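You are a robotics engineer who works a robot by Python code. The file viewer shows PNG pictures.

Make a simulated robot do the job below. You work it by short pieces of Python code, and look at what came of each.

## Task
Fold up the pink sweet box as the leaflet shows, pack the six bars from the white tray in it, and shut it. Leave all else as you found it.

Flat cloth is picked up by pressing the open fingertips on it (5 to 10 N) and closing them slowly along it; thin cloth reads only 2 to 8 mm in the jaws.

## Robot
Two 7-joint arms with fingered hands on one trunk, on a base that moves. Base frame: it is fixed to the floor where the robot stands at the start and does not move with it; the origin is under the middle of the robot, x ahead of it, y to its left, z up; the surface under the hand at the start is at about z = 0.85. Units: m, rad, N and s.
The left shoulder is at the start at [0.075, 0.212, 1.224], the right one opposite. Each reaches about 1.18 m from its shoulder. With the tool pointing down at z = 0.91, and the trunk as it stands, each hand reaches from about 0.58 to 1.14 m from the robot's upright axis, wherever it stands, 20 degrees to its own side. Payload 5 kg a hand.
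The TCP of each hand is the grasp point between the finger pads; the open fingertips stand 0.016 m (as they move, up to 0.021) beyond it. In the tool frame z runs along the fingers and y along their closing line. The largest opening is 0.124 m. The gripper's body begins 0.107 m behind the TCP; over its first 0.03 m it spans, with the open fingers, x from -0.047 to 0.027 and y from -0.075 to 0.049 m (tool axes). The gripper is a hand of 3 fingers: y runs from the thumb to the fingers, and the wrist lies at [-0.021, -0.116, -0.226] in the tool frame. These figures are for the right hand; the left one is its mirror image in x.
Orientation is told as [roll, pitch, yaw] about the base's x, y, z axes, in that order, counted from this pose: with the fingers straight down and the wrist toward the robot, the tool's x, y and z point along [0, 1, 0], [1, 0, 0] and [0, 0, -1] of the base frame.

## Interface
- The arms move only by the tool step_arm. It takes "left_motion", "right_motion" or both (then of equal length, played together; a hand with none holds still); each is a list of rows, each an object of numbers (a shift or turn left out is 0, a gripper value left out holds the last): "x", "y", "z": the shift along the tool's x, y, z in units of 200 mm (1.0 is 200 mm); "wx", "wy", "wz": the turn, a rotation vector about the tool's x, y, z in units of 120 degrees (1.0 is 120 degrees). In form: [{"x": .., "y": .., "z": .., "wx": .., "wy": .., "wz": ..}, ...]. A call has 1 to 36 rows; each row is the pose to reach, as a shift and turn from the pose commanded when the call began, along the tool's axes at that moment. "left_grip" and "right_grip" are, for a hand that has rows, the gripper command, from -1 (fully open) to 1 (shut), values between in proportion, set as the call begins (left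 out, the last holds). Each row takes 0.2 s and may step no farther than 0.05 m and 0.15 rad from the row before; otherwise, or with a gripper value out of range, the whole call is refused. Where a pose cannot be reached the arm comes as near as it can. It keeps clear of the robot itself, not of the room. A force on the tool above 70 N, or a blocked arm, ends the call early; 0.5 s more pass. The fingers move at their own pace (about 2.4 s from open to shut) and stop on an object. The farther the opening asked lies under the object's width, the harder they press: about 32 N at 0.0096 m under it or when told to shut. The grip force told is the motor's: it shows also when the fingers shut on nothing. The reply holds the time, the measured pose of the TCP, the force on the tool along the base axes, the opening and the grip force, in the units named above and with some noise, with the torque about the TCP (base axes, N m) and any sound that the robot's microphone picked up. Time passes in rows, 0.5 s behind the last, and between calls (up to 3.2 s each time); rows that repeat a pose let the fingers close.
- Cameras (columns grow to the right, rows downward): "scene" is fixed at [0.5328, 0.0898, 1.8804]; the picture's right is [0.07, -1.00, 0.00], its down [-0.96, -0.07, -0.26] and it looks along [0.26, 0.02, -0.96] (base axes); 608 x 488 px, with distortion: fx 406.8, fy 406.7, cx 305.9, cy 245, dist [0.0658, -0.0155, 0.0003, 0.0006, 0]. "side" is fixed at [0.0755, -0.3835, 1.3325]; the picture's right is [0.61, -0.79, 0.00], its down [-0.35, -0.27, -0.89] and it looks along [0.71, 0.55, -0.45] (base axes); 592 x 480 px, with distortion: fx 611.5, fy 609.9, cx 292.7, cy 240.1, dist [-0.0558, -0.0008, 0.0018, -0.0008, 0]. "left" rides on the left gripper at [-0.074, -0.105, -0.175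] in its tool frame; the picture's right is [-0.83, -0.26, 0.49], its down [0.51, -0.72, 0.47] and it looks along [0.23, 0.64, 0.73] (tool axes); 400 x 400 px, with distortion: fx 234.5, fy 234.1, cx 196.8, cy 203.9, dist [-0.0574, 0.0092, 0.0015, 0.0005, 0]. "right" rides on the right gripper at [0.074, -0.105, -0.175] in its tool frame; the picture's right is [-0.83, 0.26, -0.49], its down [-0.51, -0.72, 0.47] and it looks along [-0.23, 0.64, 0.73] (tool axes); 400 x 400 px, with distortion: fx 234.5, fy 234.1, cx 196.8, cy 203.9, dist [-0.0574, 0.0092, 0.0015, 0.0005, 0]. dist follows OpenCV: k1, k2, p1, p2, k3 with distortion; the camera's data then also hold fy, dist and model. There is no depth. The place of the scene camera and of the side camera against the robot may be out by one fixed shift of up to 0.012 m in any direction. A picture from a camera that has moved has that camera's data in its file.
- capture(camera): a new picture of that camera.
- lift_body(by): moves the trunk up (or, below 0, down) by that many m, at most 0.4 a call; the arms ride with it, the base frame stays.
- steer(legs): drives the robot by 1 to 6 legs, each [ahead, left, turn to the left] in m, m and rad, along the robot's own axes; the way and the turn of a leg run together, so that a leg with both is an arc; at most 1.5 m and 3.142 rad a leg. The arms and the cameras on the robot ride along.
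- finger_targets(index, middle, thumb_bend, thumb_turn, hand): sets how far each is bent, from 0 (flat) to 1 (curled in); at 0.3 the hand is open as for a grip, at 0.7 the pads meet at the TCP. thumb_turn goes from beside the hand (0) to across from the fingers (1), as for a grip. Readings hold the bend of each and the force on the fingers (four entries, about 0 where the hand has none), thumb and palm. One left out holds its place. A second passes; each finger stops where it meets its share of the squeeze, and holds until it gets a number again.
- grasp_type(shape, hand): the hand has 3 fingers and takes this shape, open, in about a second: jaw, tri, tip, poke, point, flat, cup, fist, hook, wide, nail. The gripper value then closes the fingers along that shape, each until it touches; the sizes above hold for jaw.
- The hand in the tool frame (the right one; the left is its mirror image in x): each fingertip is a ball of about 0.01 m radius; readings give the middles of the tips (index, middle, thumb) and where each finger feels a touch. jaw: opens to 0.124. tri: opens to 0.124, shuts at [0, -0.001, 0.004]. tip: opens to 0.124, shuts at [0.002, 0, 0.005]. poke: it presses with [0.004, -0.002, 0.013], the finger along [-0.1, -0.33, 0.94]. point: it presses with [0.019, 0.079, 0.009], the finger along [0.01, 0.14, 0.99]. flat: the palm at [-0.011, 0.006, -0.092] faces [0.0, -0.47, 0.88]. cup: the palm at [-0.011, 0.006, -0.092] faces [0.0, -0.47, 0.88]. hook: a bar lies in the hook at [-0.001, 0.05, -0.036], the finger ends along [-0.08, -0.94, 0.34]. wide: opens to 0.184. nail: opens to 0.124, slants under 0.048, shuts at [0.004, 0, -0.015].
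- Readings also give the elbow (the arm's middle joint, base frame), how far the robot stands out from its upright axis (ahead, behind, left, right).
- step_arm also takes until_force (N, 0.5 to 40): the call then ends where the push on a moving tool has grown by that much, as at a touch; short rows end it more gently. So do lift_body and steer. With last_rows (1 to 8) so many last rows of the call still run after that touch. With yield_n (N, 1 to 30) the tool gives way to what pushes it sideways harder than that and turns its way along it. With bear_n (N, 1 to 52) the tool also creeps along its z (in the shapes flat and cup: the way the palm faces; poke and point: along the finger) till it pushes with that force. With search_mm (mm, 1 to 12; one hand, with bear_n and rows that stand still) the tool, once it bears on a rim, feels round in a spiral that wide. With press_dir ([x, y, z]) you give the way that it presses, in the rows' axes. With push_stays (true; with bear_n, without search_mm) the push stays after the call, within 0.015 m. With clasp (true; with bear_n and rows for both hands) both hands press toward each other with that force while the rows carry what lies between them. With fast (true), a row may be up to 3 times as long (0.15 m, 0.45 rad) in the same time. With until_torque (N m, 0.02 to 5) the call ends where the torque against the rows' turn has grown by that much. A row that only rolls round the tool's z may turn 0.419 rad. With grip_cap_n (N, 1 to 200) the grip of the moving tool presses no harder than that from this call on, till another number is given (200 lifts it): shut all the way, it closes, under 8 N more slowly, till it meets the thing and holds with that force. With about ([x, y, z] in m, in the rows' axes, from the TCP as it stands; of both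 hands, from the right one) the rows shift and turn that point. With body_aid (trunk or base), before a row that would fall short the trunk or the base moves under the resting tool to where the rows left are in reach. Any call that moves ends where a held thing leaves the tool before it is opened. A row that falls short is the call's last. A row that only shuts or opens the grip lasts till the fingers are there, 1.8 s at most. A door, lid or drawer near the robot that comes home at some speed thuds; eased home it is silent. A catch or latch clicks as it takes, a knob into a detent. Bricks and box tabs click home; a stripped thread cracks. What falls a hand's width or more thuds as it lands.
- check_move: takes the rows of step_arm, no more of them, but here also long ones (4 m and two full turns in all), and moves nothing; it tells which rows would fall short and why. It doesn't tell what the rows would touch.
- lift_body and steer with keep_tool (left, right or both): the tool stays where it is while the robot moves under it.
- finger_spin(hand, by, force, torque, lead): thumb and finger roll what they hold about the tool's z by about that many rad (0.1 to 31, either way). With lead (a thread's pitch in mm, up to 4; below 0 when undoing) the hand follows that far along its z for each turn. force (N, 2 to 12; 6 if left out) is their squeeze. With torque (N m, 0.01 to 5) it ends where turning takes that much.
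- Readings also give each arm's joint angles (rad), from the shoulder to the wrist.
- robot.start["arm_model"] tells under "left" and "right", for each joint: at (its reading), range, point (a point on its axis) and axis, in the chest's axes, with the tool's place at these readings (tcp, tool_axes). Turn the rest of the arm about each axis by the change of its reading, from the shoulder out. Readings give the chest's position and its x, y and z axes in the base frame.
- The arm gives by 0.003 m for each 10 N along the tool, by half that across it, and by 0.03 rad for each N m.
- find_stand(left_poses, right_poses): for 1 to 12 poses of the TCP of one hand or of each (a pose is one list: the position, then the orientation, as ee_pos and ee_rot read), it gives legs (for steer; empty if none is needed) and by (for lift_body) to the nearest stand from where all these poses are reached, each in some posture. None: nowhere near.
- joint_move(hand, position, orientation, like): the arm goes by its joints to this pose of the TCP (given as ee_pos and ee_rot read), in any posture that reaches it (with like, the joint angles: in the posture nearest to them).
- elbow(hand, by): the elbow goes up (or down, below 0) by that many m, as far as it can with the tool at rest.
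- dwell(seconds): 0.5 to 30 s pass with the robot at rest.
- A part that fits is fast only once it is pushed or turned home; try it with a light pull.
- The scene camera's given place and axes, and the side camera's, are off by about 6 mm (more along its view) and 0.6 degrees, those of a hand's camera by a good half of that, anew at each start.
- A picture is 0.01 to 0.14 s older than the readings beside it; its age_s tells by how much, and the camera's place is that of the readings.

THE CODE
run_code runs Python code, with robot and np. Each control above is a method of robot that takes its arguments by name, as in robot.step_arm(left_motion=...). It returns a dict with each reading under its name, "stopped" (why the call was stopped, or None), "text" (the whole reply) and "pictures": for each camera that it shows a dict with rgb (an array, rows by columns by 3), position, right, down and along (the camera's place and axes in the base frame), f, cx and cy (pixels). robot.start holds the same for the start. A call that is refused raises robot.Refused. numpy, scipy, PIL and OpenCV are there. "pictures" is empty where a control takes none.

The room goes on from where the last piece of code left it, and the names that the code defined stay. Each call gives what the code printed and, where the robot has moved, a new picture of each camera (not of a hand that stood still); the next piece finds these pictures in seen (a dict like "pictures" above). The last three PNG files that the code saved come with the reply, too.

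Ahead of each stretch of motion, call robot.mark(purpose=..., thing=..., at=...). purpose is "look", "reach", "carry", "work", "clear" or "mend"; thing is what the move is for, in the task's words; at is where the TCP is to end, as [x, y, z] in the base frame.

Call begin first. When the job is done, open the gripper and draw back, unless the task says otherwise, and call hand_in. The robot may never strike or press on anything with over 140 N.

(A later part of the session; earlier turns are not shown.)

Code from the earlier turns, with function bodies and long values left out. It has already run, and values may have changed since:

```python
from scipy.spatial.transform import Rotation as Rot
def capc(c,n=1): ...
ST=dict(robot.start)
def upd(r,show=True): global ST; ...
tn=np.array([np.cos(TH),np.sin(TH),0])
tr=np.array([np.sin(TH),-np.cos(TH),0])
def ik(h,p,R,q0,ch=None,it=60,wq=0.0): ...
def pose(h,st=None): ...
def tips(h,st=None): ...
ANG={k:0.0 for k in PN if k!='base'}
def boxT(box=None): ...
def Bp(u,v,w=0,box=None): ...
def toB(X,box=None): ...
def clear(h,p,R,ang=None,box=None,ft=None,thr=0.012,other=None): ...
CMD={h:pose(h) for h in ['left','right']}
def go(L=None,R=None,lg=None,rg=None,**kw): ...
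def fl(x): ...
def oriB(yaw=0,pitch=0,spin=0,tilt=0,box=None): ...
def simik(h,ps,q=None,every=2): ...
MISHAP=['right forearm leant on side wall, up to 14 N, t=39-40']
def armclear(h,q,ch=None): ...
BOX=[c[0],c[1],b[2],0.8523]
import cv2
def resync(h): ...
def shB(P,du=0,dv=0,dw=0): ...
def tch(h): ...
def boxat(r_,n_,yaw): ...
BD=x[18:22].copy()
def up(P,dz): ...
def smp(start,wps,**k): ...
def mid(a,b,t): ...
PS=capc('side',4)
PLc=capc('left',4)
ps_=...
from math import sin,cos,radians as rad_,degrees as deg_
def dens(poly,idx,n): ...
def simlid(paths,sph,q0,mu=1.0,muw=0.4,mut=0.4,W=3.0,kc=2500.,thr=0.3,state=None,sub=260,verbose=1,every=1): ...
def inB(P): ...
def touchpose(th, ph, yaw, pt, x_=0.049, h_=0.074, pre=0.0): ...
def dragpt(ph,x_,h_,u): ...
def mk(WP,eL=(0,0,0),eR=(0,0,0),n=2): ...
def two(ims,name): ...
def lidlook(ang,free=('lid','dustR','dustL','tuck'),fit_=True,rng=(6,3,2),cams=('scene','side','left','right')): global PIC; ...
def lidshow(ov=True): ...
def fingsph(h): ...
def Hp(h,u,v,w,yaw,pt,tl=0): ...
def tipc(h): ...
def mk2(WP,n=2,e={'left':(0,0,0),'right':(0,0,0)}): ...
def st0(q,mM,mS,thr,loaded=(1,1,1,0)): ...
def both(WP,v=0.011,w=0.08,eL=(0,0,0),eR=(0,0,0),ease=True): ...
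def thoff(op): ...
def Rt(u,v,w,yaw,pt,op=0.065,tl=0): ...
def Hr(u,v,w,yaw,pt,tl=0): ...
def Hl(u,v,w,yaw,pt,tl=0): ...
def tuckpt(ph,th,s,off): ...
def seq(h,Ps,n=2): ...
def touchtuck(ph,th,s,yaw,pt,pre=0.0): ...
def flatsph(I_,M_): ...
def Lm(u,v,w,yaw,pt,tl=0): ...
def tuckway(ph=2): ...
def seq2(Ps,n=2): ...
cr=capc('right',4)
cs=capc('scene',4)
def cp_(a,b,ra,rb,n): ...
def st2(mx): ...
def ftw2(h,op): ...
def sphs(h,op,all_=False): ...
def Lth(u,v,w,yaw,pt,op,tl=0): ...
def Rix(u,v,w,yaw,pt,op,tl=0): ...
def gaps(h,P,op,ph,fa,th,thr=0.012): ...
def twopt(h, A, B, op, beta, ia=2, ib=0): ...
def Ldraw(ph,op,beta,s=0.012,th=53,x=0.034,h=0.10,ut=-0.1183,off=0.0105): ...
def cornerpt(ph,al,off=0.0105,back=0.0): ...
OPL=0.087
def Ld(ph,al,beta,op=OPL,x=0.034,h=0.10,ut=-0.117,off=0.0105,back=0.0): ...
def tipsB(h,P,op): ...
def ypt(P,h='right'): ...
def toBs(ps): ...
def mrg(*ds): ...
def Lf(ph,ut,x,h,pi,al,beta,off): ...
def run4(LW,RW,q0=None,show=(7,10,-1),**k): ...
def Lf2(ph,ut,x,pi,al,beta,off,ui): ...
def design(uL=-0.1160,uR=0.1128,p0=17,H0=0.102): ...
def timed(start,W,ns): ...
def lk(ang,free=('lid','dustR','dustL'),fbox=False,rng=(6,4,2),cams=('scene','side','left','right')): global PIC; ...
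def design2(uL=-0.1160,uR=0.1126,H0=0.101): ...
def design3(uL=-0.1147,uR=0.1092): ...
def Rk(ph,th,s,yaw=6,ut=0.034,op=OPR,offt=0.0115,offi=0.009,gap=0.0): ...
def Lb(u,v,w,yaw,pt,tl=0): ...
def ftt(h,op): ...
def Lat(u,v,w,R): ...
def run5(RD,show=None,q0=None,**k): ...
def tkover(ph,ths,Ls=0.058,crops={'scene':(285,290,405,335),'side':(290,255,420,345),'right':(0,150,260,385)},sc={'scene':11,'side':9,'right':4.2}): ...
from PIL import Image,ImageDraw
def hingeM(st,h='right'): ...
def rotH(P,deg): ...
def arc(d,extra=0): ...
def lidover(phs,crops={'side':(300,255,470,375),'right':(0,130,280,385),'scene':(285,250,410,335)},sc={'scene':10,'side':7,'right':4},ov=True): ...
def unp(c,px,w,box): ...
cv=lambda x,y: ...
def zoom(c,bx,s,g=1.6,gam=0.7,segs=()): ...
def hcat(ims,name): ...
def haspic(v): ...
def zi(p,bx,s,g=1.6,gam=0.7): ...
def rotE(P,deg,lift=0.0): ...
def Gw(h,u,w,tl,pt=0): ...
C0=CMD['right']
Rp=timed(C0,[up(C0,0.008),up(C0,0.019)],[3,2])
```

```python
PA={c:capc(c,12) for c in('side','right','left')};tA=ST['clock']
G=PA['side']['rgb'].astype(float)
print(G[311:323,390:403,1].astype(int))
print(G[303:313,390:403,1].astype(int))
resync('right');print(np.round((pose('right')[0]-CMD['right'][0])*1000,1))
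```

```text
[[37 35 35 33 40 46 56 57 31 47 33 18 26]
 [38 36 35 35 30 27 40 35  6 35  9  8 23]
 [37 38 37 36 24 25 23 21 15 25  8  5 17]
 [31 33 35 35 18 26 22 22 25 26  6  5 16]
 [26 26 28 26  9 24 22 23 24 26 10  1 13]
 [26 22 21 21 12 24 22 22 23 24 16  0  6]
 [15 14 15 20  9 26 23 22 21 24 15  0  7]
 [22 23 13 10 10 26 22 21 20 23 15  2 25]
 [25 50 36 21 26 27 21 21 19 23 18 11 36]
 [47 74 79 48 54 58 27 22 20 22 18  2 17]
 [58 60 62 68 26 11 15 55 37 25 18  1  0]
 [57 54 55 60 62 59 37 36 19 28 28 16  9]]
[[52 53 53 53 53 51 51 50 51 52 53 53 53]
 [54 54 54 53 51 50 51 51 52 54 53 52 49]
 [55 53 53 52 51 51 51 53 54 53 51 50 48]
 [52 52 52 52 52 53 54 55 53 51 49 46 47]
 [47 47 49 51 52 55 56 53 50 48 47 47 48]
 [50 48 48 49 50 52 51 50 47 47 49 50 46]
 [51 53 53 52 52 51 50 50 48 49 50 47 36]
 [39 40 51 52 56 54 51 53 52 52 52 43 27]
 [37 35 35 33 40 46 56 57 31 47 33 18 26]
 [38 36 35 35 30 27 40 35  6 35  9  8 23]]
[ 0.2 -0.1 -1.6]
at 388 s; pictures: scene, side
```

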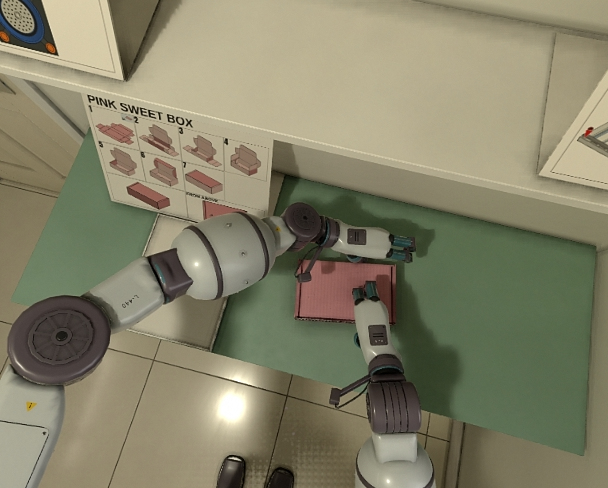

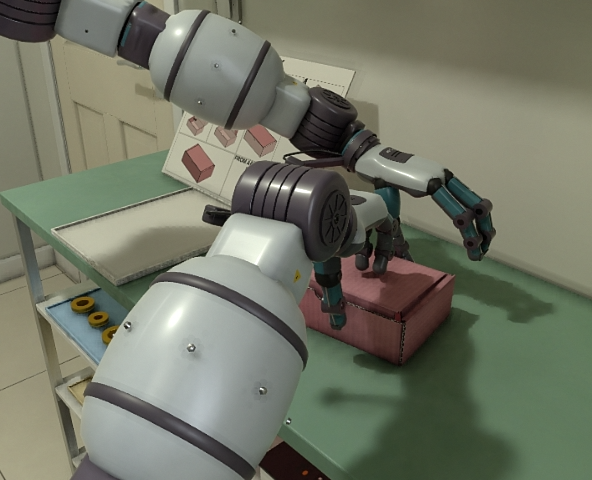

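```python
r=robot.dwell(seconds=4);upd(r,False);resync('right')
PB={c:capc(c,12) for c in('side','right','left')};print(tA,ST['clock'])
def shift(c,poly):
    from scipy.ndimage import gaussian_filter
    A=gaussian_filter(PA[c]['rgb'].astype(float).sum(2),0.8);B=gaussian_filter(PB[c]['rgb'].astype(float).sum(2),0.8)
    m=np.zeros(A.shape,np.uint8);cv2.fillPoly(m,[np.array(poly,np.int32)],1);m=m>0
    gy,gx=np.gradient((A+B)/2);X=np.c_[-gy[m],A[m],np.ones(m.sum())];y=(B-A)[m];s,res,_,_=np.linalg.lstsq(X,y,rcond=None)
    return round(s[0],3),round(float(np.sqrt(res[0]/m.sum()*np.linalg.inv(X.T@X)[0,0])*2.8),3)
print('lid edge (side)',shift('side',[(348,291),(400,308),(400,315),(348,297)]),'wall edge',shift('side',[(352,303),(398,319),(398,326),(352,310)]),'bottom',shift('side',[(352,340),(398,360),(398,368),(352,348)]))
print('lid edge (right)',shift('right',[(50,183),(200,275),(200,284),(50,191)]),'wall edge',shift('right',[(35,194),(130,250),(130,258),(35,202)]))
```

```text
387.8 391.8
lid edge (side) (np.float64(-0.012), 0.012) wall edge (np.float64(0.007), 0.013) bottom (np.float64(0.007), 0.019)
lid edge (right) (np.float64(-0.976), 0.034) wall edge (np.float64(-0.905), 0.06)
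at 392 s; pictures: scene, side
```

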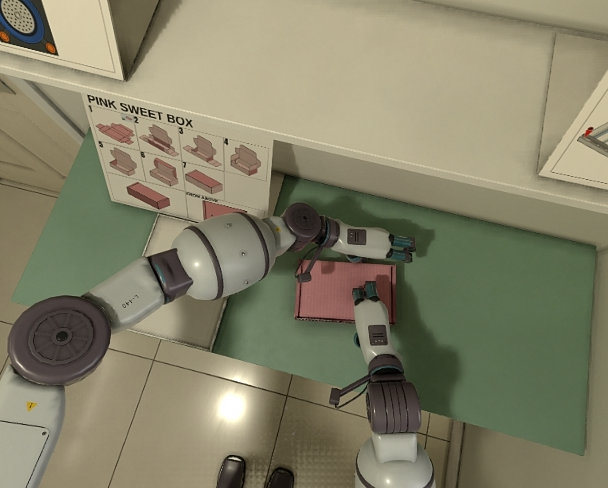

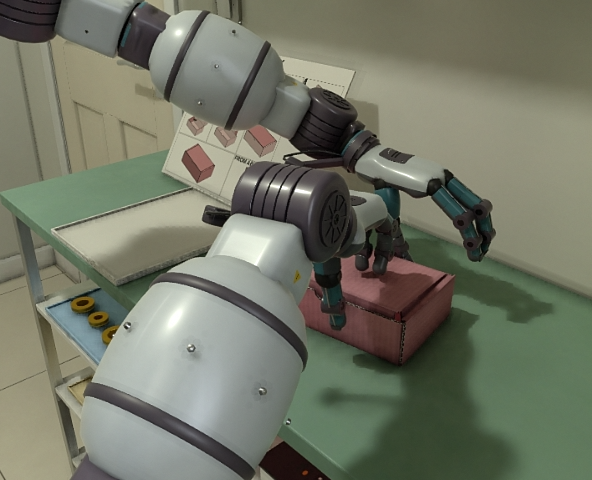

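```python
TF=np.array([-0.0048,-0.0652,0.0025]);Rr=CMD['right'][1]
print(np.round(toB(CMD['right'][0]+Rr@TF)*1000,1),np.round(toB(tips('right'))[2]*1000,1))
def Tn(u,v,w): return (Bp(u,v,w)-Rr@TF,Rr)
Rp=timed(CMD['right'],[Tn(0.012,-0.099,0.065),Tn(0.0,-0.086,0.0672),Tn(0.0,-0.0730,0.0672),Tn(0.0,-0.0728,0.0730)],[3,2,3,3])
robot.mark(purpose='mend',thing='lid of the pink sweet box, eased up by the notch',at=fl(Rp[-1][0]))
r=go(None,Rp);print(tch('right'),hingeM(ST))
PIC={c:capc(c,6) for c in('scene','side','left','right')};lidover((80,85,90))
```

```text
[  41.2 -106.5   56.9] [  39.9 -104.    54.3]
t 394.4 stopped: None
  * left_touch: [-, -, [-0.0063, -0.0567, -0.0099]]
  * right_touch: [-, -, [-0.0045, -0.0531, 0.007]]
  * right joints allow a turn about the tool's z of: [2.269, -3.84]
  left tipsB [[135, 76, 98], [134, 99, 98], [39, 84, 50]] F [5.6, -0.9, 1.9] ff [0.0, 0.0, 0.1, 0.0, 5.7, 0.0] op 0.0852 err [ 3.4 -0.   0.7] elbow rnz -0.50 0.46 1.27
  right tipsB [[-23, 15, 102], [2, 18, 103], [-3, -72, 70]] F [-4.4, 1.7, -0.1] ff [0.0, 0.0, 0.0, 0.0, 4.4, 0.0] op 0.0782 err [-1.3  1.  -1.8] elbow rnz 0.08 0.12 0.91
[None, None, [-2.6, -61.4, 71.4]] (array([-1.8, -4.4, -0.1]), 0.02)
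at 395 s; pictures: scene, right, left, side, a.png, b.png, c.png
```

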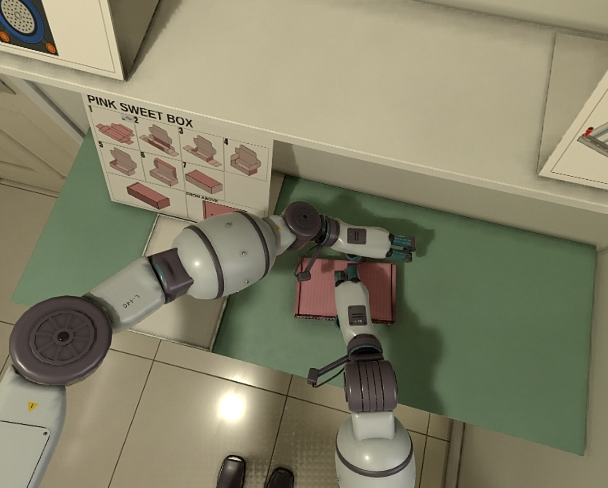

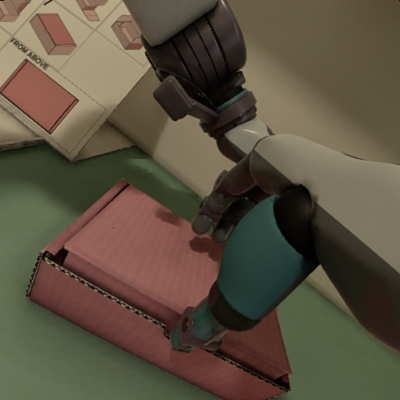

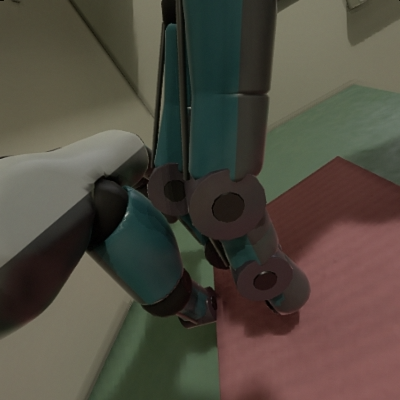

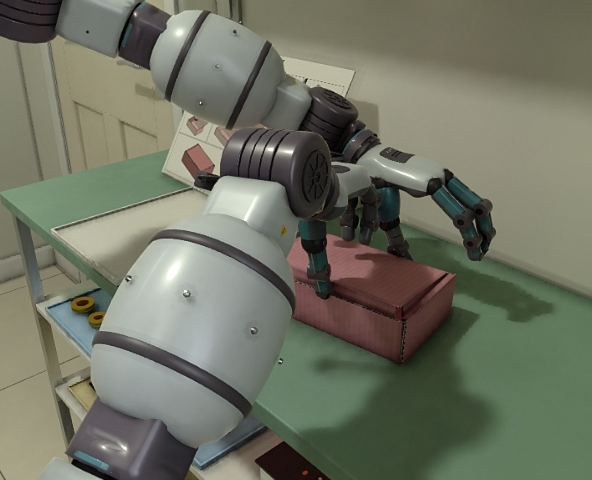

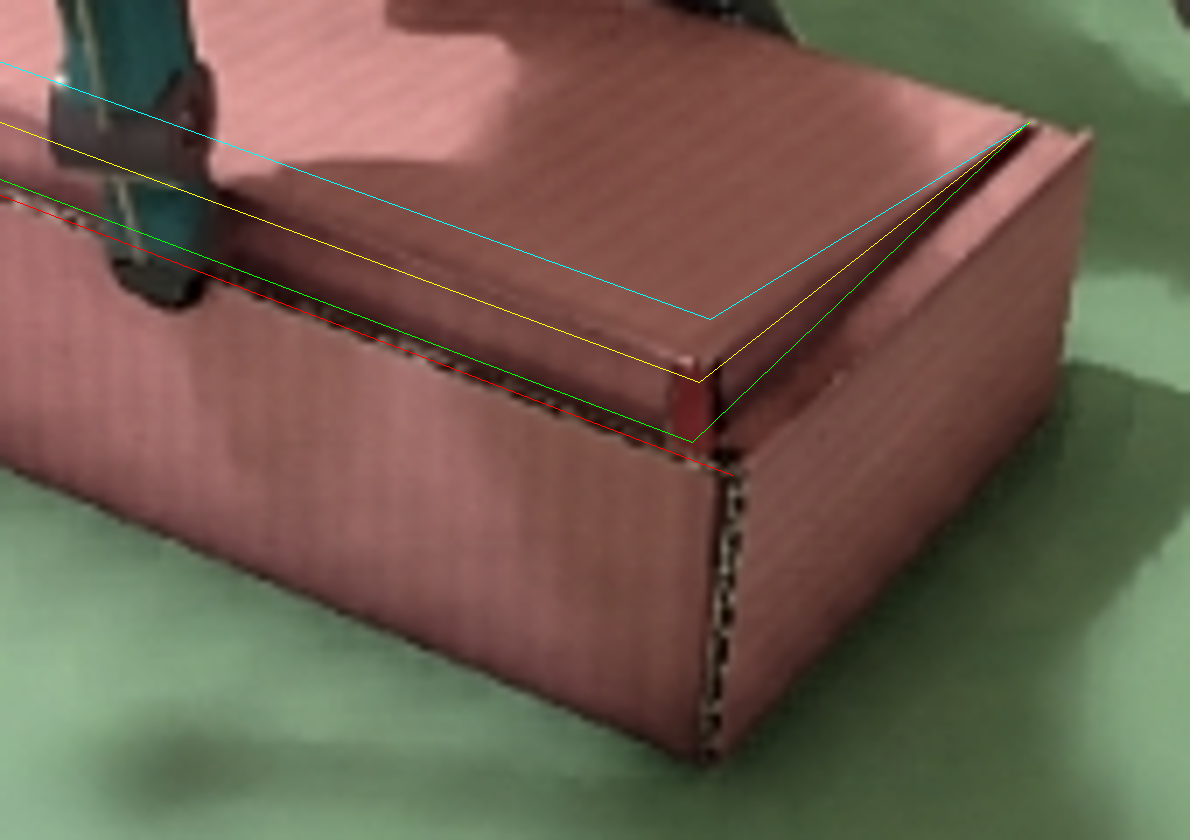

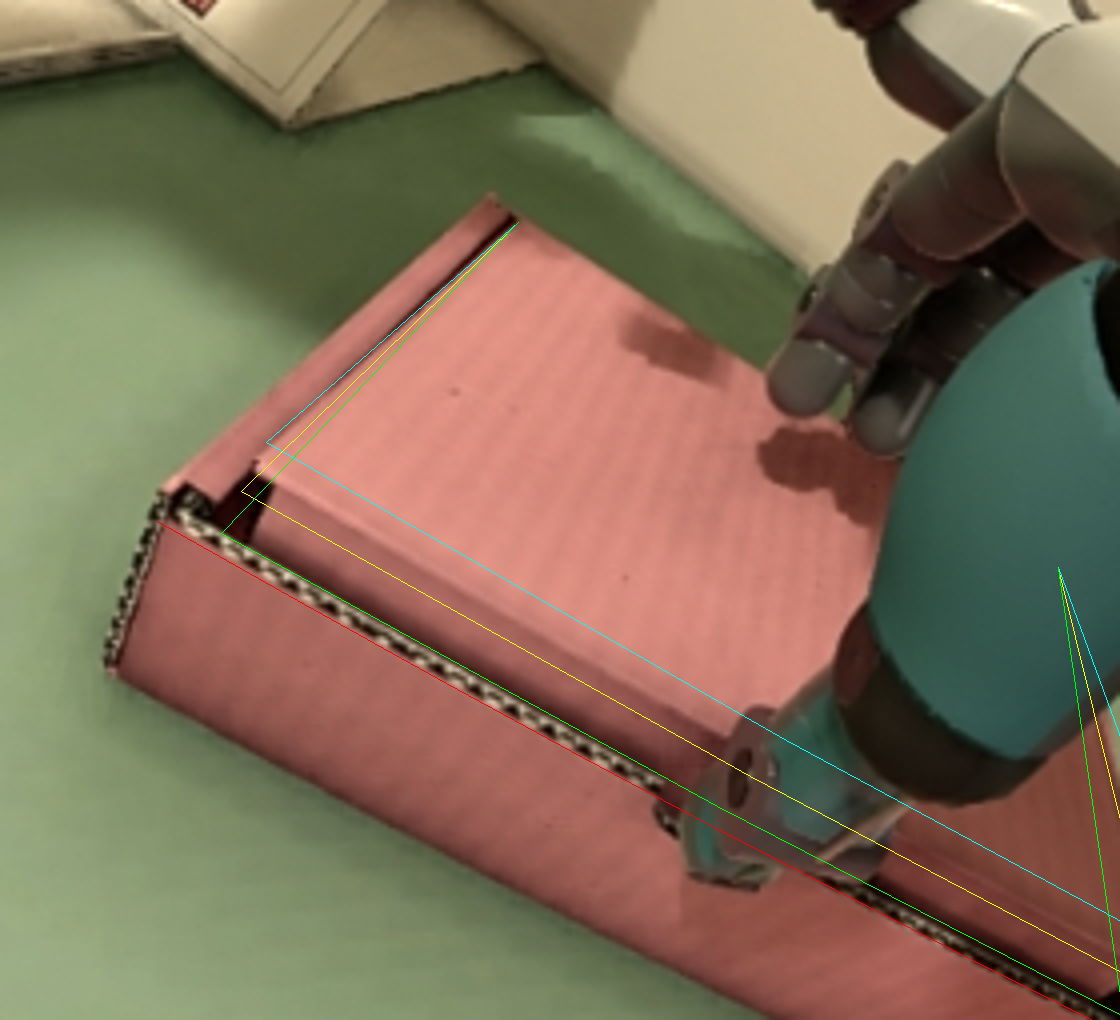

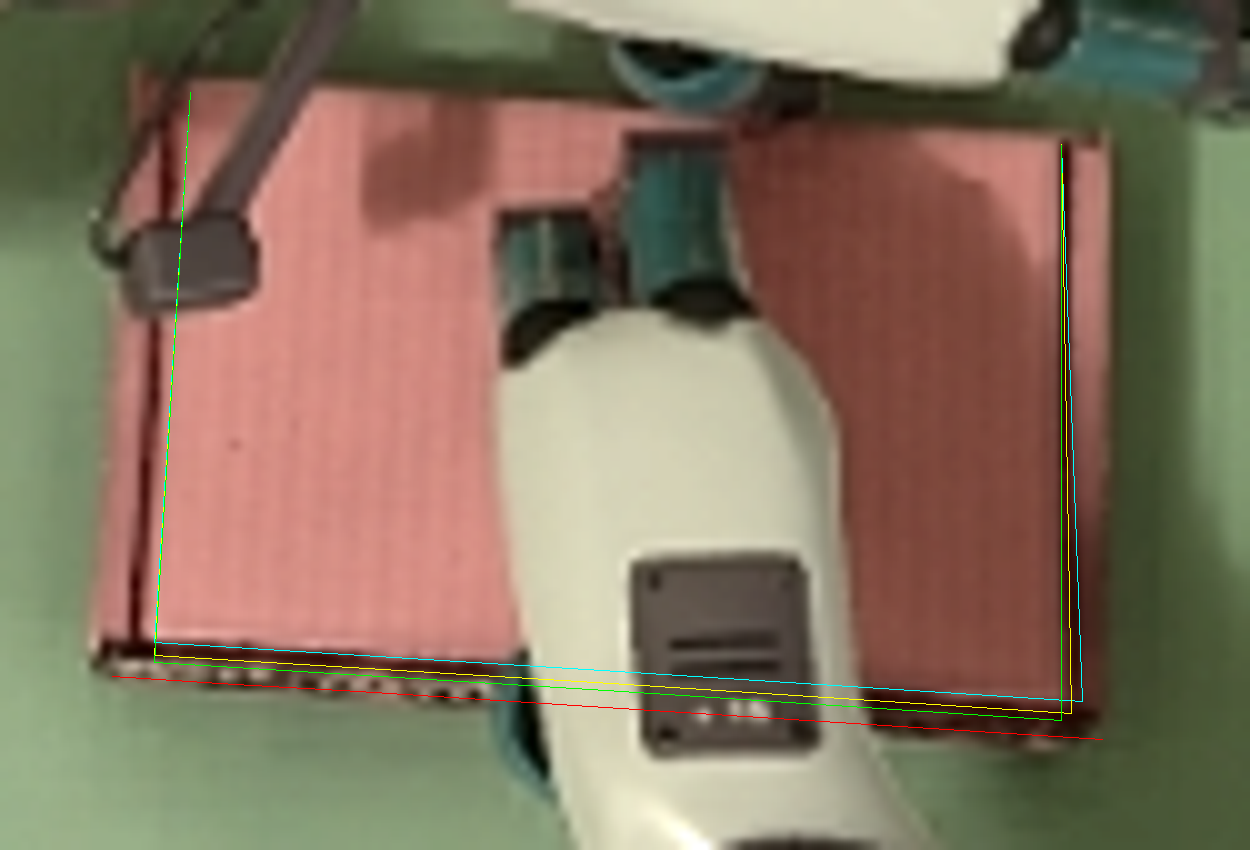

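```python
BOX[:]=boxat(-0.1060,0.6900,10.0);ANG.update(lid=84,tuck=95,dustL=88,dustR=88)
G0=Gw('right',0.002,0.043,35,4);zt=G0[1][:,2]
R0_=CMD['right'];print(np.round(toB(R0_[0]),3))
RW=[(Bp(-0.010,-0.034,0.103),R0_[1]),(Bp(0.015,-0.032,0.112),mid(R0_,G0,0.55)),(G0[0]-0.062*zt+(Bp(0,-0.006,0)-Bp(0,0,0)),G0[1]),G0]
Rp=timed(R0_,RW,[3,4,5,5])
L0=CMD['left'];LE=Lb(-0.29,-0.12,0.25,48,30,-8)
LW=[Lat(0.028,0.102,0.062,L0[1]),Lat(-0.075,0.105,0.125,mid(L0,LE,0.1)),Lat(-0.215,0.030,0.205,mid(L0,LE,0.55)),LE]
Lp=timed(L0,LW,[2,4,5,6])
for i,(P,Q) in enumerate(zip(Lp,Rp)):
    dr=[];dl=[]
    for sp in(0.008,0.016):
        fr=ftt('right',min(0.184,0.042+sp*(i+0.5)));fr[2]=ftt('right',min(0.184,0.11+sp*(i+0.5)))[2];fL=ftt('left',min(0.184,0.087+sp*(i+0.5)))
        dr.append(clear('right',*Q,ft=fr,thr=0.012,other=P+(fL,)));dl.append(clear('left',*P,ft=fL,thr=0.015))
    print(i,mrg(*dr),mrg(*dl))
simik('left',Lp,every=6);q=simik('right',Rp,every=6)
def tip_(deg,lift=0.004,fw=0.7):
    P=rotE(G0,deg,lift);d=toB(P[0])[1]-toB(G0[0])[1];return shB(P,0,-fw*d,0)
TW=[tip_(d) for d in(0,20,40,56)]
simik('right',smp(G0,TW,v=0.02,w=0.07),q=q,every=4)
print([{k:v for k,v in clear('right',*P,ft=ftt('right',0.143),thr=0.03).items() if k.split('-')[1] in('table','wall')} for P in TW])
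```

```text
[-0.01  -0.015  0.098]
0 {'thumb-front': 10.7, 'thumb-lid': 10.6, 'thumb-tuck': 10.5} {'thumb-back': 9.8, 'thumb-lid': 9.8}
1 {} {}
2 {} {}
3 {} {}
4 {} {}
5 {} {}
6 {} {}
7 {} {}
8 {} {}
9 {} {}
10 {} {}
11 {} {}
12 {'middle-back': 9.3, 'middle-lid': 9.3} {}
13 {'middle-back': 4.9, 'middle-lid': 4.9} {}
14 {'middle-back': 4.4, 'middle-lid': 4.4} {}
15 {'index-back': 11.8, 'middle-back': 8.5, 'index-lid': 11.8, 'middle-lid': 8.5} {}
16 {'thumb-front': 11.0, 'middle-back': 11.4, 'middle-lid': 11.4, 'thumb-lid': 5.9, 'thumb-tuck': 5.9} {}
0 [ 1.63  0.15 -2.01  0.9   0.07  0.55  1.4 ] 0.0 el -0.50 0.46 1.27 {}
6 [ 1.82  0.48 -2.05  1.33  0.07  0.37  1.44] 0.0 el -0.65 0.43 1.35 {}
12 [ 2.07  0.9  -2.17  2.01  0.09 -0.21  1.47] 0.0 el -0.81 0.30 1.43 {}
16 [ 2.13  1.06 -2.2   2.38  0.08 -0.64  1.47] 0.0 el -0.86 0.24 1.42 {}
0 [ 0.43  0.26 -0.21  2.02  0.26 -1.15  0.08] 0.0001 el 0.08 0.12 0.91 {}
6 [ 0.48  0.27 -0.06  1.94  0.61 -1.3   0.15] 0.0 el 0.09 0.14 0.92 {}
12 [ 0.55  0.25  0.03  1.71  0.84 -1.34  0.15] 0.0001 el 0.09 0.17 0.93 {}
16 [ 0.52  0.21 -0.01  1.67  0.79 -1.26  0.12] 0.0 el 0.06 0.16 0.92 {'table': 0.039}
0 [ 0.54  0.21 -0.02  1.67  0.79 -1.29  0.15] 0.0002 el 0.07 0.17 0.92 {'table': 0.044}
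4 [ 0.68  0.22 -0.07  1.57  0.75 -1.54  0.32] 0.0 el 0.07 0.23 0.95 {}
8 [ 0.82  0.22 -0.12  1.41  0.75 -1.75  0.43] 0.0 el 0.07 0.28 0.99 {}
12 [ 0.97  0.19 -0.17  1.17  0.75 -1.92  0.51] 0.0 el 0.05 0.34 1.04 {}
15 [ 1.05  0.18 -0.2   1.02  0.74 -1.98  0.53] 0.0001 el 0.04 0.36 1.06 {}
[{}, {'middle-table': 29.2}, {'middle-table': 19.5}, {'index-table': 17.4, 'middle-table': 9.5}]
at 395 s; pictures: none, as the robot has not moved
```

```python
def pinchT(h,beta,dv=0.020,dw=0.066,uw=0.128,v=-0.050,w=0.034,op=OPL):
    s=1 if h=='right' else -1;f=ftw2(h,op);D=np.linalg.norm(f[0]-f[2]);du=np.sqrt(D*D-dv*dv-dw*dw)
    return twopt(h,(s*uw,v,w),(s*(uw-du),v+dv,w+dw),op,beta)
def evalp(h,G,op,via,degs=(0,18,36,54),rot=None):
    q=ST[h+'_joint angles'];a=CMD[h]
    Ps=via+[rotE(G,d) if rot is None else rot(d) for d in degs]+[G]
    for P in Ps:
        mr=-9
        for p_,R_ in smp(a,[P],v=0.02,w=0.07): q,e,pts,mg=ik(h,p_,R_,q);mr=max(mr,pts[3]@tr)
        a=P;print('      ',np.round(q,2),round(e,4),'el %.2f %.2f %.2f'%(pts[3]@tr,pts[3]@tn,pts[3][2]),'wr %.2f %.2f %.2f'%(pts[5]@tr,pts[5]@tn,pts[5][2]),{k:v for k,v in armclear(h,q).items() if k in('table','tray','leaflet','wall','rwall')},{k:v for k,v in clear(h,*P,ft=ftw2(h,op),thr=0.03).items() if k.split('-')[1] in('table','tray','leaflet','wall','rwall')})
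for h in('left','right'):
    for b in(30,42):
        G=pinchT(h,b);print(h,b,ypt(G,h),np.round(tipsB(h,G,OPL)*1000).astype(int).tolist());evalp(h,G,OPL,[up(G,0.08)])
G=Rix(0.1265,-0.050,0.034,0,28,0.012,18);print('right index',np.round(tipsB('right',G,0.012)*1000).astype(int).tolist())
def rotR(d,G=G,k=0.75):
    ix=G[0]+G[1]@ftw2('right',0.012)[0];R=rotE(G,d*k)[1];return (rotE((ix,G[1]),d)[0]-R@ftw2('right',0.012)[0],R)
evalp('right',G,0.012,[up(G,0.08)],rot=rotR)
```

```text
left 30 [ 53.7  43.7 -20.3] [[-44, -30, 100], [-58, -11, 109], [-128, -50, 34]]
       [ 1.17  0.75 -1.45  2.02 -0.38 -0.56  1.12] 0.0002 el -0.76 0.30 1.14 wr -0.35 0.46 1.09 {} {}
       [ 1.    0.7  -1.39  1.9  -0.58 -0.48  1.2 ] 0.0001 el -0.74 0.27 1.09 wr -0.35 0.46 1.01 {} {'thumb-table': 26.3}
       [ 1.32  0.72 -1.58  1.87 -0.04 -0.44  1.18] 0.0002 el -0.75 0.33 1.18 wr -0.36 0.52 1.08 {} {}
       [ 1.67  0.66 -1.9   1.72  0.5  -0.24  1.19] 0.0 el -0.72 0.38 1.30 wr -0.37 0.60 1.13 {} {}
       [ 2.06  0.35 -2.52  1.46  0.92  0.25  1.47] 0.0 el -0.60 0.44 1.45 wr -0.39 0.69 1.15 {} {}
       [ 0.9   0.69 -1.26  1.9  -0.49 -0.43  1.03] 0.0002 el -0.73 0.25 1.06 wr -0.35 0.46 1.01 {} {'thumb-table': 26.3}
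left 42 [ 44.4  48.5 -28.7] [[-44, -30, 100], [-59, -15, 112], [-128, -50, 34]]
       [ 1.11  0.7  -1.46  2.05 -0.57 -0.77  1.09] 0.0002 el -0.74 0.29 1.12 wr -0.32 0.43 1.07 {} {}
       [ 0.99  0.66 -1.45  1.92 -0.78 -0.71  1.21] 0.0001 el -0.72 0.27 1.07 wr -0.32 0.43 0.99 {} {'thumb-table': 26.3}
       [ 1.22  0.69 -1.52  1.93 -0.2  -0.67  1.11] 0.0001 el -0.73 0.32 1.15 wr -0.33 0.48 1.07 {} {}
       [ 1.49  0.67 -1.66  1.81  0.37 -0.54  1.04] 0.0 el -0.73 0.37 1.24 wr -0.34 0.56 1.14 {} {}
       [ 1.83  0.54 -2.04  1.58  1.22 -0.27  0.74] 0.0001 el -0.68 0.41 1.36 wr -0.36 0.66 1.17 {} {}
       [ 0.98  0.66 -1.43  1.92 -0.77 -0.7   1.19] 0.0001 el -0.72 0.27 1.07 wr -0.32 0.43 0.99 {} {'thumb-table': 26.3}
right 30 [ 53.7  43.7 -20.3] [[44, -30, 100], [58, -11, 109], [128, -50, 34]]
       [ 0.49  0.69 -0.16  1.69  1.91 -0.93 -1.49] 0.0 el 0.27 0.12 1.01 wr 0.20 0.55 1.09 {} {}
       [ 0.45  0.62 -0.17  1.57  1.93 -0.96 -1.66] 0.0 el 0.24 0.11 0.98 wr 0.20 0.55 1.01 {} {'thumb-table': 26.3}
       [ 0.66  0.7  -0.35  1.51  1.81 -1.01 -1.23] 0.0001 el 0.27 0.18 1.03 wr 0.19 0.61 1.08 {} {}
       [ 0.91  0.67 -0.51  1.33  1.75 -1.19 -0.93] 0.0001 el 0.25 0.26 1.08 wr 0.18 0.69 1.13 {} {}
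       [ 1.15  0.54 -0.64  0.99  1.71 -1.41 -0.78] 0.0002 el 0.20 0.34 1.13 wr 0.16 0.79 1.15 {} {}
       [ 0.45  0.63 -0.18  1.57  1.95 -0.94 -1.67] 0.0002 el 0.24 0.11 0.98 wr 0.20 0.55 1.01 {} {'thumb-table': 26.3}
right 42 [ 44.4  48.5 -28.7] [[44, -30, 100], [59, -15, 112], [128, -50, 34]]
       [ 0.4   0.76 -0.22  1.78  2.01 -0.65 -1.69] 0.0 el 0.29 0.09 1.02 wr 0.18 0.51 1.07 {} {}
       [ 0.35  0.66 -0.2   1.66  2.05 -0.71 -1.87] 0.0001 el 0.25 0.08 0.98 wr 0.18 0.51 0.99 {} {'thumb-table': 26.3}
       [ 0.61  0.82 -0.47  1.65  1.87 -0.69 -1.32] 0.0 el 0.31 0.15 1.06 wr 0.17 0.57 1.07 {} {}
       [ 0.9   0.81 -0.66  1.5   1.75 -0.9  -0.94] 0.0001 el 0.30 0.23 1.11 wr 0.16 0.65 1.14 {} {}
       [ 1.14  0.67 -0.79  1.21  1.72 -1.17 -0.76] 0.0002 el 0.25 0.31 1.14 wr 0.14 0.74 1.17 {} {}
       [ 0.36  0.67 -0.22  1.66  2.07 -0.7  -1.89] 0.0 el 0.26 0.08 0.99 wr 0.18 0.51 0.99 {} {'thumb-table': 26.3}
right index [[126, -50, 34], [150, -50, 26], [130, -80, 18]]
       [ 0.27  0.39  0.1   1.99  0.71 -0.92  0.07] 0.0001 el 0.15 0.05 0.92 wr 0.14 0.45 1.09 {} {}
       [ 0.21  0.37  0.07  1.87  0.75 -0.76 -0.04] 0.0 el 0.14 0.02 0.91 wr 0.14 0.45 1.01 {} {'index-table': 26.3, 'middle-table': 18.7, 'thumb-table': 10.2}
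       [ 0.38  0.4   0.03  1.88  0.65 -1.13  0.15] 0.0 el 0.16 0.10 0.93 wr 0.13 0.51 1.10 {} {}
       [ 0.6   0.42 -0.06  1.77  0.63 -1.43  0.26] 0.0002 el 0.16 0.18 0.97 wr 0.12 0.58 1.16 {} {}
       [ 0.83  0.41 -0.16  1.56  0.63 -1.65  0.29] 0.0002 el 0.15 0.27 1.02 wr 0.10 0.67 1.21 {} {}
       [ 0.21  0.38  0.07  1.87  0.75 -0.76 -0.03] 0.0 el 0.15 0.02 0.91 wr 0.14 0.45 1.01 {} {'index-table': 26.3, 'middle-table': 18.7, 'thumb-table': 10.2}
at 395 s; pictures: none, as the robot has not moved
```

```python
PIC={c:capc(c,3) for c in ('scene','side','left','right')}
def sv(c,name,s=2,crop=None,g=1.3):
    im=Image.fromarray(np.clip(PIC[c]['rgb'].astype(float)*g,0,255).astype(np.uint8))
    if crop: im=im.crop(crop)
    im.resize((int(im.width*s),int(im.height*s)),Image.BICUBIC).save(name)
sv('scene','a.png');sv('side','b.png')
a=np.concatenate([PIC['left']['rgb'],PIC['right']['rgb']],1)
Image.fromarray(np.clip(a*1.3,0,255).astype(np.uint8)).resize((1600,800),Image.BICUBIC).save('c.png')
print(MISHAP)
```

```text
['right forearm leant on side wall, up to 14 N, t=39-40', 'back wall met its stop at ~140 deg with a 22 N push; lid crease got bent to 40 deg early', 'right thumb rode on the top edge of the front right ear (16 N) on the first try', 'right fingertip touched the table edge with ~7 N while going under the right flap', 'left thumb joint pushed the front-left corner with 8 N (box shifted 3 mm)', 'coconut bar came down tilted beside the almond bar, pressed with 20 N', 'first try at drawing the lid down by its side flaps: fingers slid off, flaps sprang back', 'box slid ~6 cm back while creasing the front flap', 'lid met a hard stop about 8 mm short of flush; pressed with 15 N, no motion']
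at 395 s; pictures: a.png, b.png, c.png
```

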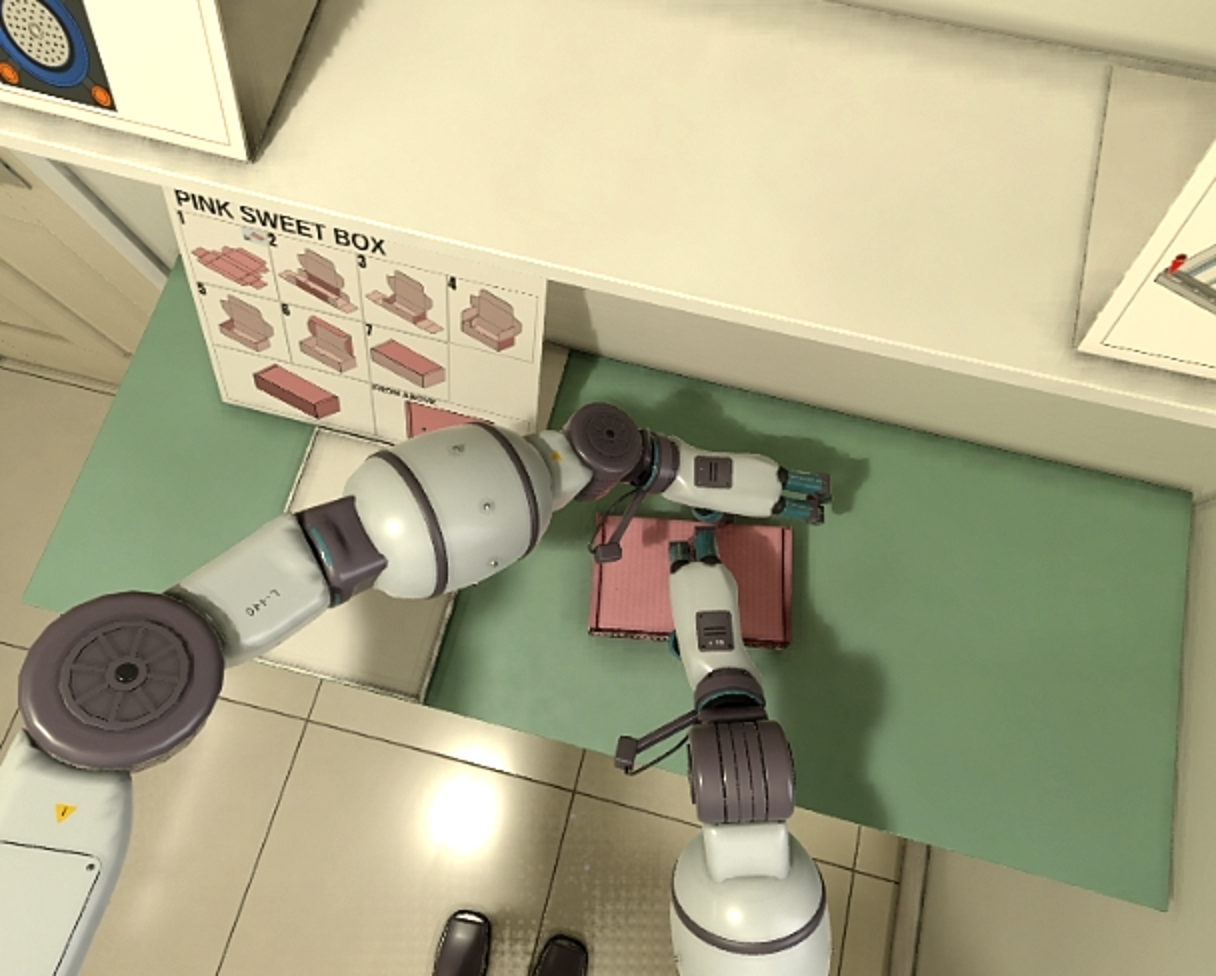

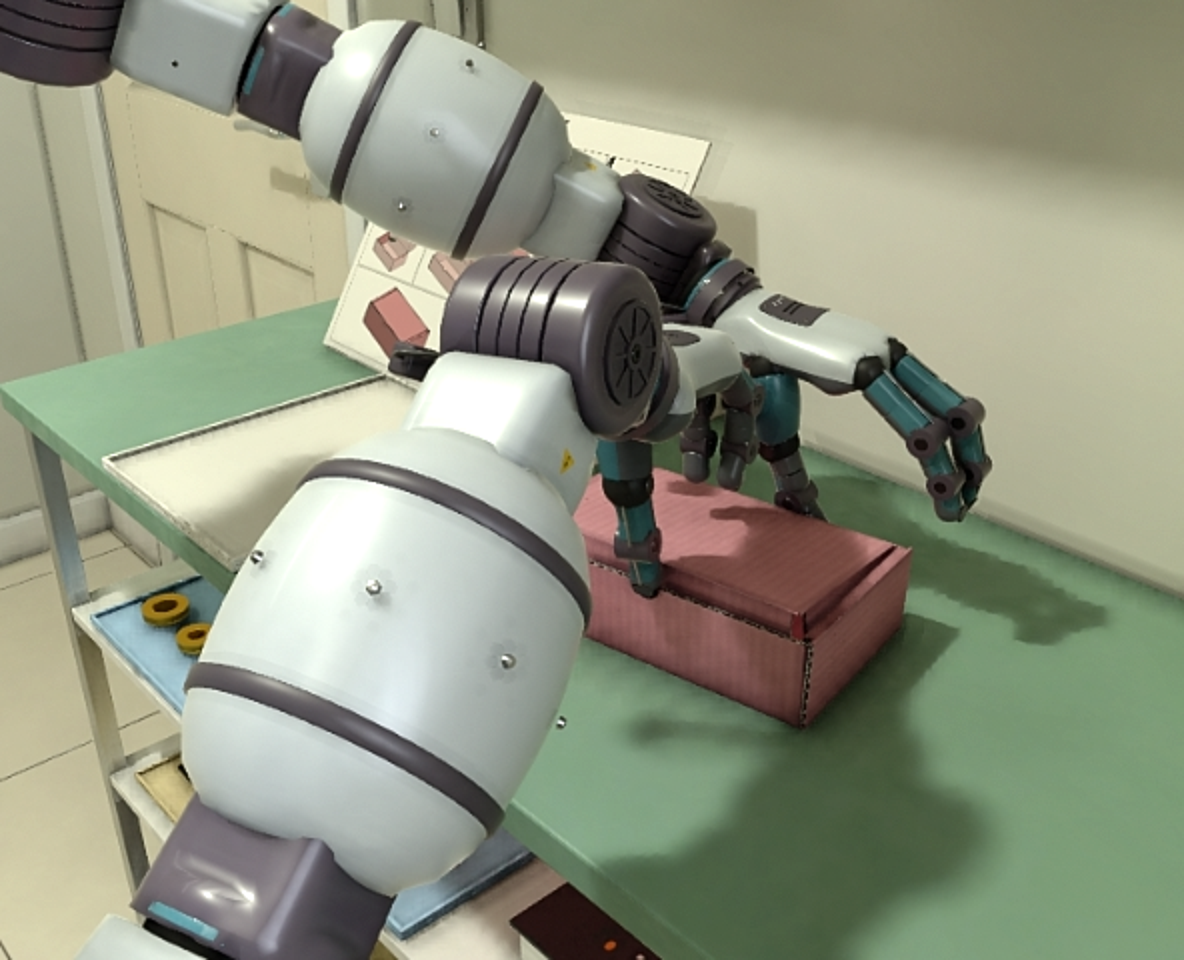

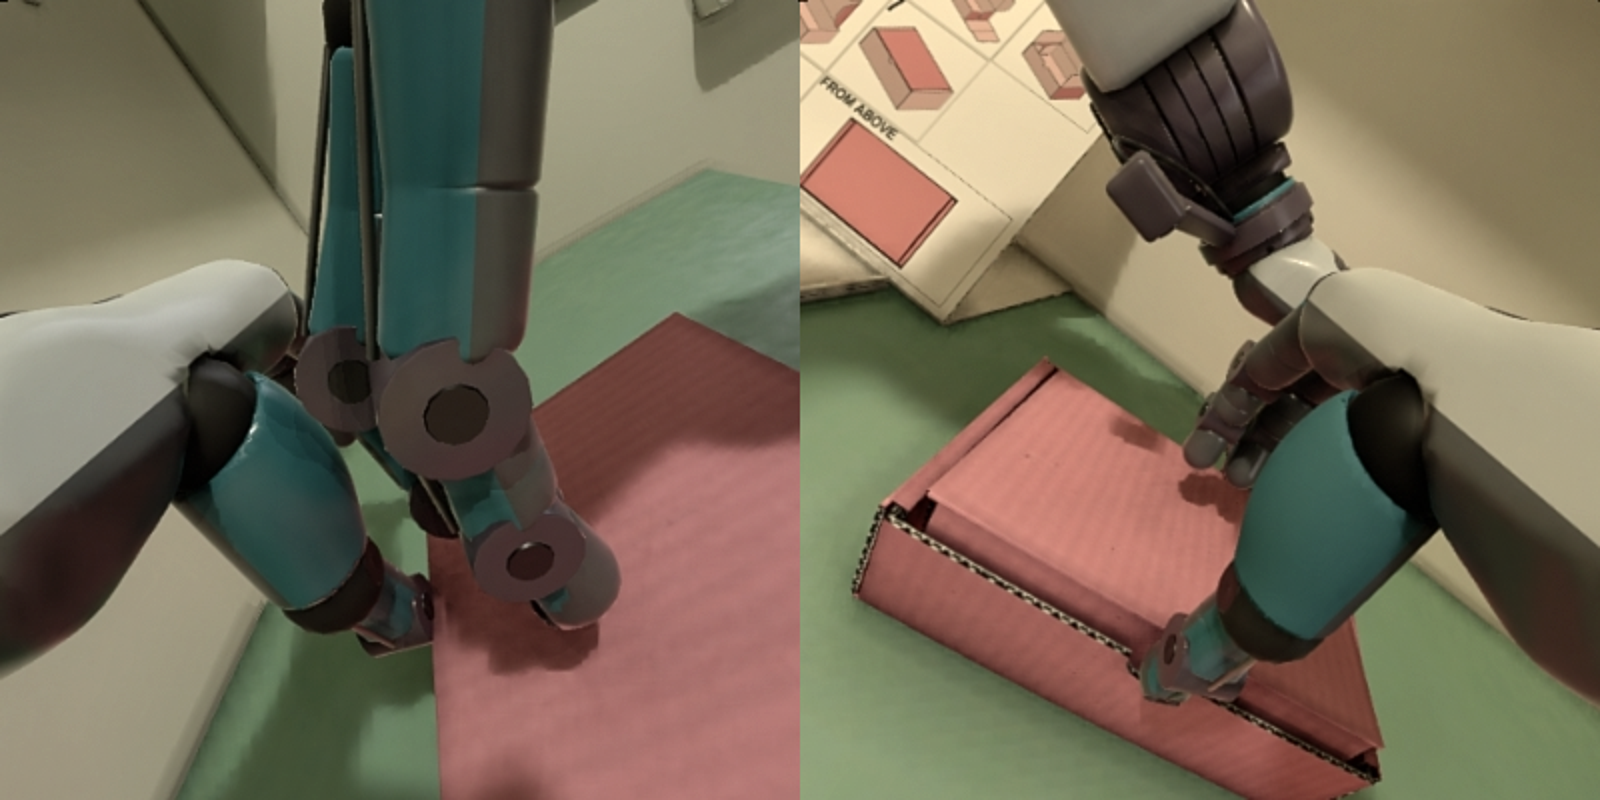

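```python
print(TF, ftw2('right',0.087), ftw2('right',0.042), OPL, ANG)
for h in ('left','right'):
    for beta in (30,42):
        G_=pinchT(h,beta);p,R=inB(G_)
        print(h,beta,'tips',np.round(tipsB(h,G_,OPL)*1000).astype(int).tolist(),'z',np.round(R[:,2],2),'y',np.round(R[:,1],2),'wrist',np.round(p+R@np.array([0.021 if h=='left' else -0.021,-0.116,-0.226]),3), 'rot from now',np.degrees(Rot.from_matrix(G_[1]@CMD[h][1].T).magnitude()))
        print('   ',gaps(h,G_,OPL,84,90,90,thr=0.015))
```

```text
[-0.0048 -0.0652  0.0025] [[ 0.0087  0.0537  0.0052]
 [-0.016   0.0537  0.0052]
 [-0.     -0.0547  0.0034]] [[ 0.0087  0.0312  0.0051]
 [-0.016   0.0312  0.0051]
 [-0.     -0.0322  0.0033]] 0.087 {'front': 90, 'back': 90, 'lid': 84, 'tuck': 95, 'dustR': 88, 'earBR': 90, 'earFR': 90, 'sideR': 90, 'spineR': 90, 'innerR': 90, 'dustL': 88, 'earBL': 90, 'earFL': 90, 'sideL': 90, 'spineL': 88, 'innerL': 92}
left 30 tips [[-44, -30, 100], [-58, -11, 109], [-128, -50, 34]] z [ 0.41  0.61 -0.68] y [0.72 0.24 0.65] wrist [-0.278 -0.189  0.157] rot from now 40.229740853125925
    {'thumb-dL': (9.8, [41, 115]), 'thumb-box': (-1.3,)}
left 42 tips [[-44, -30, 100], [-59, -15, 112], [-128, -50, 34]] z [ 0.3   0.76 -0.58] y [0.72 0.22 0.66] wrist [-0.253 -0.225  0.137] rot from now 51.272750572450754
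    {'thumb-dL': (9.8, [41, 115]), 'thumb-box': (-1.3,)}
right 30 tips [[44, -30, 100], [58, -11, 109], [128, -50, 34]] z [-0.41  0.61 -0.68] y [-0.72  0.24  0.65] wrist [ 0.278 -0.189  0.157] rot from now 60.33003211215898
    {'thumb-dR': (9.8, [41, 115]), 'thumb-box': (-1.3,)}
right 42 tips [[44, -30, 100], [59, -15, 112], [128, -50, 34]] z [-0.3   0.76 -0.58] y [-0.72  0.22  0.66] wrist [ 0.253 -0.225  0.137] rot from now 60.13638678897708
    {'thumb-dR': (9.8, [41, 115]), 'thumb-box': (-1.3,)}
at 395 s; pictures: none, as the robot has not moved
```

```python
OPR=0.108
def Tat(h,u,v,w,R,op): return (Bp(u,v,w)-R@ftw2(h,op)[2],R)
GL=pinchT('left',40);GR=pinchT('right',32,dv=0.024,dw=0.072,op=OPR)
print(np.round(tipsB('right',GR,OPR)*1000),np.round(tipsB('left',GL,OPL)*1000))
PL=shB(GL,-0.012);PR=shB(GR,0.012)
cl,cr=CMD['left'],CMD['right']
print('cmd thumbs',np.round(tipsB('left',cl,OPL)[2]*1000),np.round(tipsB('right',cr,OPR)[2]*1000))
WL=[Tat('left',0.030,0.100,0.058,cl[1],OPL),Tat('left',-0.070,0.104,0.105,mid(cl,GL,0.12),OPL),Tat('left',-0.150,0.045,0.095,mid(cl,GL,0.55),OPL),Tat('left',-0.150,-0.035,0.050,mid(cl,GL,0.95),OPL),PL]
WR=[Tat('right',0.000,-0.092,0.073,cr[1],OPR),Tat('right',0.065,-0.108,0.075,mid(cr,GR,0.35),OPR),Tat('right',0.135,-0.100,0.062,mid(cr,GR,0.75),OPR),Tat('right',0.150,-0.066,0.042,mid(cr,GR,0.97),OPR),PR]
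ns=[2,4,4,4,2]
pl=timed(cl,WL,ns);pr=timed(cr,WR,ns)
def chk(pl,pr,ph=84):
    al,ar=CMD['left'],CMD['right']
    for i,(a,b) in enumerate(zip(pl,pr)):
        st=[np.linalg.norm(a[0]-al[0]),Rot.from_matrix(a[1]@al[1].T).magnitude(),np.linalg.norm(b[0]-ar[0]),Rot.from_matrix(b[1]@ar[1].T).magnitude()];al,ar=a,b
        e1={k:v for k,v in clear('left',*a,ft=ftw2('left',OPL),thr=0.02,other=(b[0],b[1],ftw2('right',OPR))).items() if k.split('-')[1] in('table','tray','leaflet','wall','rwall','HAND')}
        e2={k:v for k,v in clear('right',*b,ft=ftw2('right',OPR),thr=0.02).items() if k.split('-')[1] in('table','tray','leaflet','wall','rwall','HAND')}
        print(i,np.round(st,3),'L',{k:v[0] for k,v in gaps('left',a,OPL,ph,90,90).items()},e1,'R',{k:v[0] for k,v in gaps('right',b,OPR,ph,90,90).items()},e2)
chk(pl,pr)
ql=simik('left',pl,every=3);qr=simik('right',pr,every=3)
print('tip');simik('left',[rotE(GL,d) for d in range(0,57,3)],ql,every=6);simik('right',[rotE(GR,d) for d in range(0,57,3)],qr,every=6)
```

```text
[[ 23. -26. 106.]
 [ 36.  -8. 116.]
 [128. -50.  34.]] [[ -44.  -30.  100.]
 [ -59.  -14.  111.]
 [-128.  -50.   34.]]
cmd thumbs [38. 76. 48.] [ -5. -75.  74.]
0 [0.016 0.    0.009 0.   ] L {'thumb-lid': 7.6, 'thumb-box': 7.5} {'thumb-HAND': 4.5, 'palm-HAND': 11.2} R {'thumb-lid': 6.1, 'thumb-tk': 5.1, 'thumb-box': 3.7} {}
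1 [0.012 0.    0.009 0.   ] L {} {} R {'thumb-box': 10.9} {}
2 [0.019 0.026 0.01  0.094] L {} {} R {} {}
3 [0.032 0.026 0.014 0.094] L {} {} R {} {}
4 [0.034 0.026 0.016 0.094] L {} {} R {} {}
5 [0.028 0.026 0.014 0.094] L {} {} R {} {}
6 [0.026 0.093 0.015 0.107] L {} {} R {} {}
7 [0.03  0.093 0.017 0.107] L {} {} R {} {}
8 [0.028 0.093 0.014 0.107] L {} {} R {} {}
9 [0.02  0.093 0.008 0.107] L {} {} R {} {}
10 [0.02  0.086 0.005 0.059] L {} {} R {} {}
11 [0.025 0.086 0.008 0.059] L {} {} R {} {}
12 [0.025 0.086 0.009 0.059] L {} {} R {} {}
13 [0.018 0.086 0.008 0.059] L {} {} R {} {}
14 [0.013 0.022 0.008 0.016] L {} {} R {} {}
15 [0.011 0.022 0.011 0.016] L {'thumb-box': 10.7} {} R {'thumb-box': 10.7} {}
0 [ 1.63  0.15 -2.01  0.91  0.07  0.55  1.4 ] 0.0 el -0.50 0.46 1.27 {}
3 [ 1.69  0.27 -2.    1.06  0.07  0.48  1.38] 0.0 el -0.55 0.45 1.30 {}
6 [ 1.69  0.5  -1.94  1.35  0.05  0.28  1.27] 0.0 el -0.66 0.42 1.30 {}
9 [ 1.42  0.73 -1.63  1.72 -0.07 -0.13  1.05] 0.0 el -0.75 0.34 1.22 {}
12 [ 1.    0.73 -1.31  1.91 -0.44 -0.45  1.  ] 0.0 el -0.75 0.26 1.09 {}
15 [ 0.82  0.66 -1.22  1.93 -0.69 -0.56  1.03] 0.0 el -0.72 0.22 1.04 {}
0 [ 0.43  0.26 -0.21  2.01  0.26 -1.14  0.08] 0.0001 el 0.08 0.12 0.91 {}
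3 [ 0.37  0.4  -0.19  2.05  0.49 -0.99 -0.07] 0.0 el 0.15 0.09 0.92 {}
6 [ 0.34  0.65 -0.2   1.99  0.95 -0.71 -0.42] 0.0001 el 0.25 0.07 0.98 {}
9 [ 0.36  0.82 -0.26  1.84  1.7  -0.6  -1.19] 0.0001 el 0.31 0.07 1.03 {}
12 [ 0.4   0.74 -0.22  1.7   1.89 -0.79 -1.54] 0.0 el 0.28 0.09 1.01 {}
15 [ 0.47  0.68 -0.24  1.6   1.92 -0.89 -1.67] 0.0 el 0.26 0.12 1.00 {}
tip
0 [ 0.82  0.64 -1.23  1.92 -0.69 -0.57  1.02] 0.0002 el -0.71 0.23 1.03 {}
6 [ 1.1   0.68 -1.36  1.92 -0.09 -0.61  0.94] 0.0 el -0.73 0.30 1.11 {}
12 [ 1.39  0.68 -1.52  1.8   0.5  -0.54  0.86] 0.0 el -0.73 0.35 1.20 {}
18 [ 1.66  0.6  -1.78  1.56  1.32 -0.41  0.5 ] 0.0 el -0.70 0.40 1.30 {}
0 [ 0.46  0.68 -0.25  1.62  1.91 -0.87 -1.66] 0.0 el 0.26 0.12 1.00 {}
6 [ 0.71  0.74 -0.44  1.55  1.79 -0.96 -1.22] 0.0 el 0.28 0.19 1.05 {}
12 [ 0.96  0.68 -0.59  1.34  1.74 -1.18 -0.94] 0.0 el 0.25 0.27 1.09 {}
18 [ 1.19  0.54 -0.71  0.98  1.72 -1.41 -0.82] 0.0 el 0.19 0.35 1.14 {}
at 395 s; pictures: none, as the robot has not moved
```

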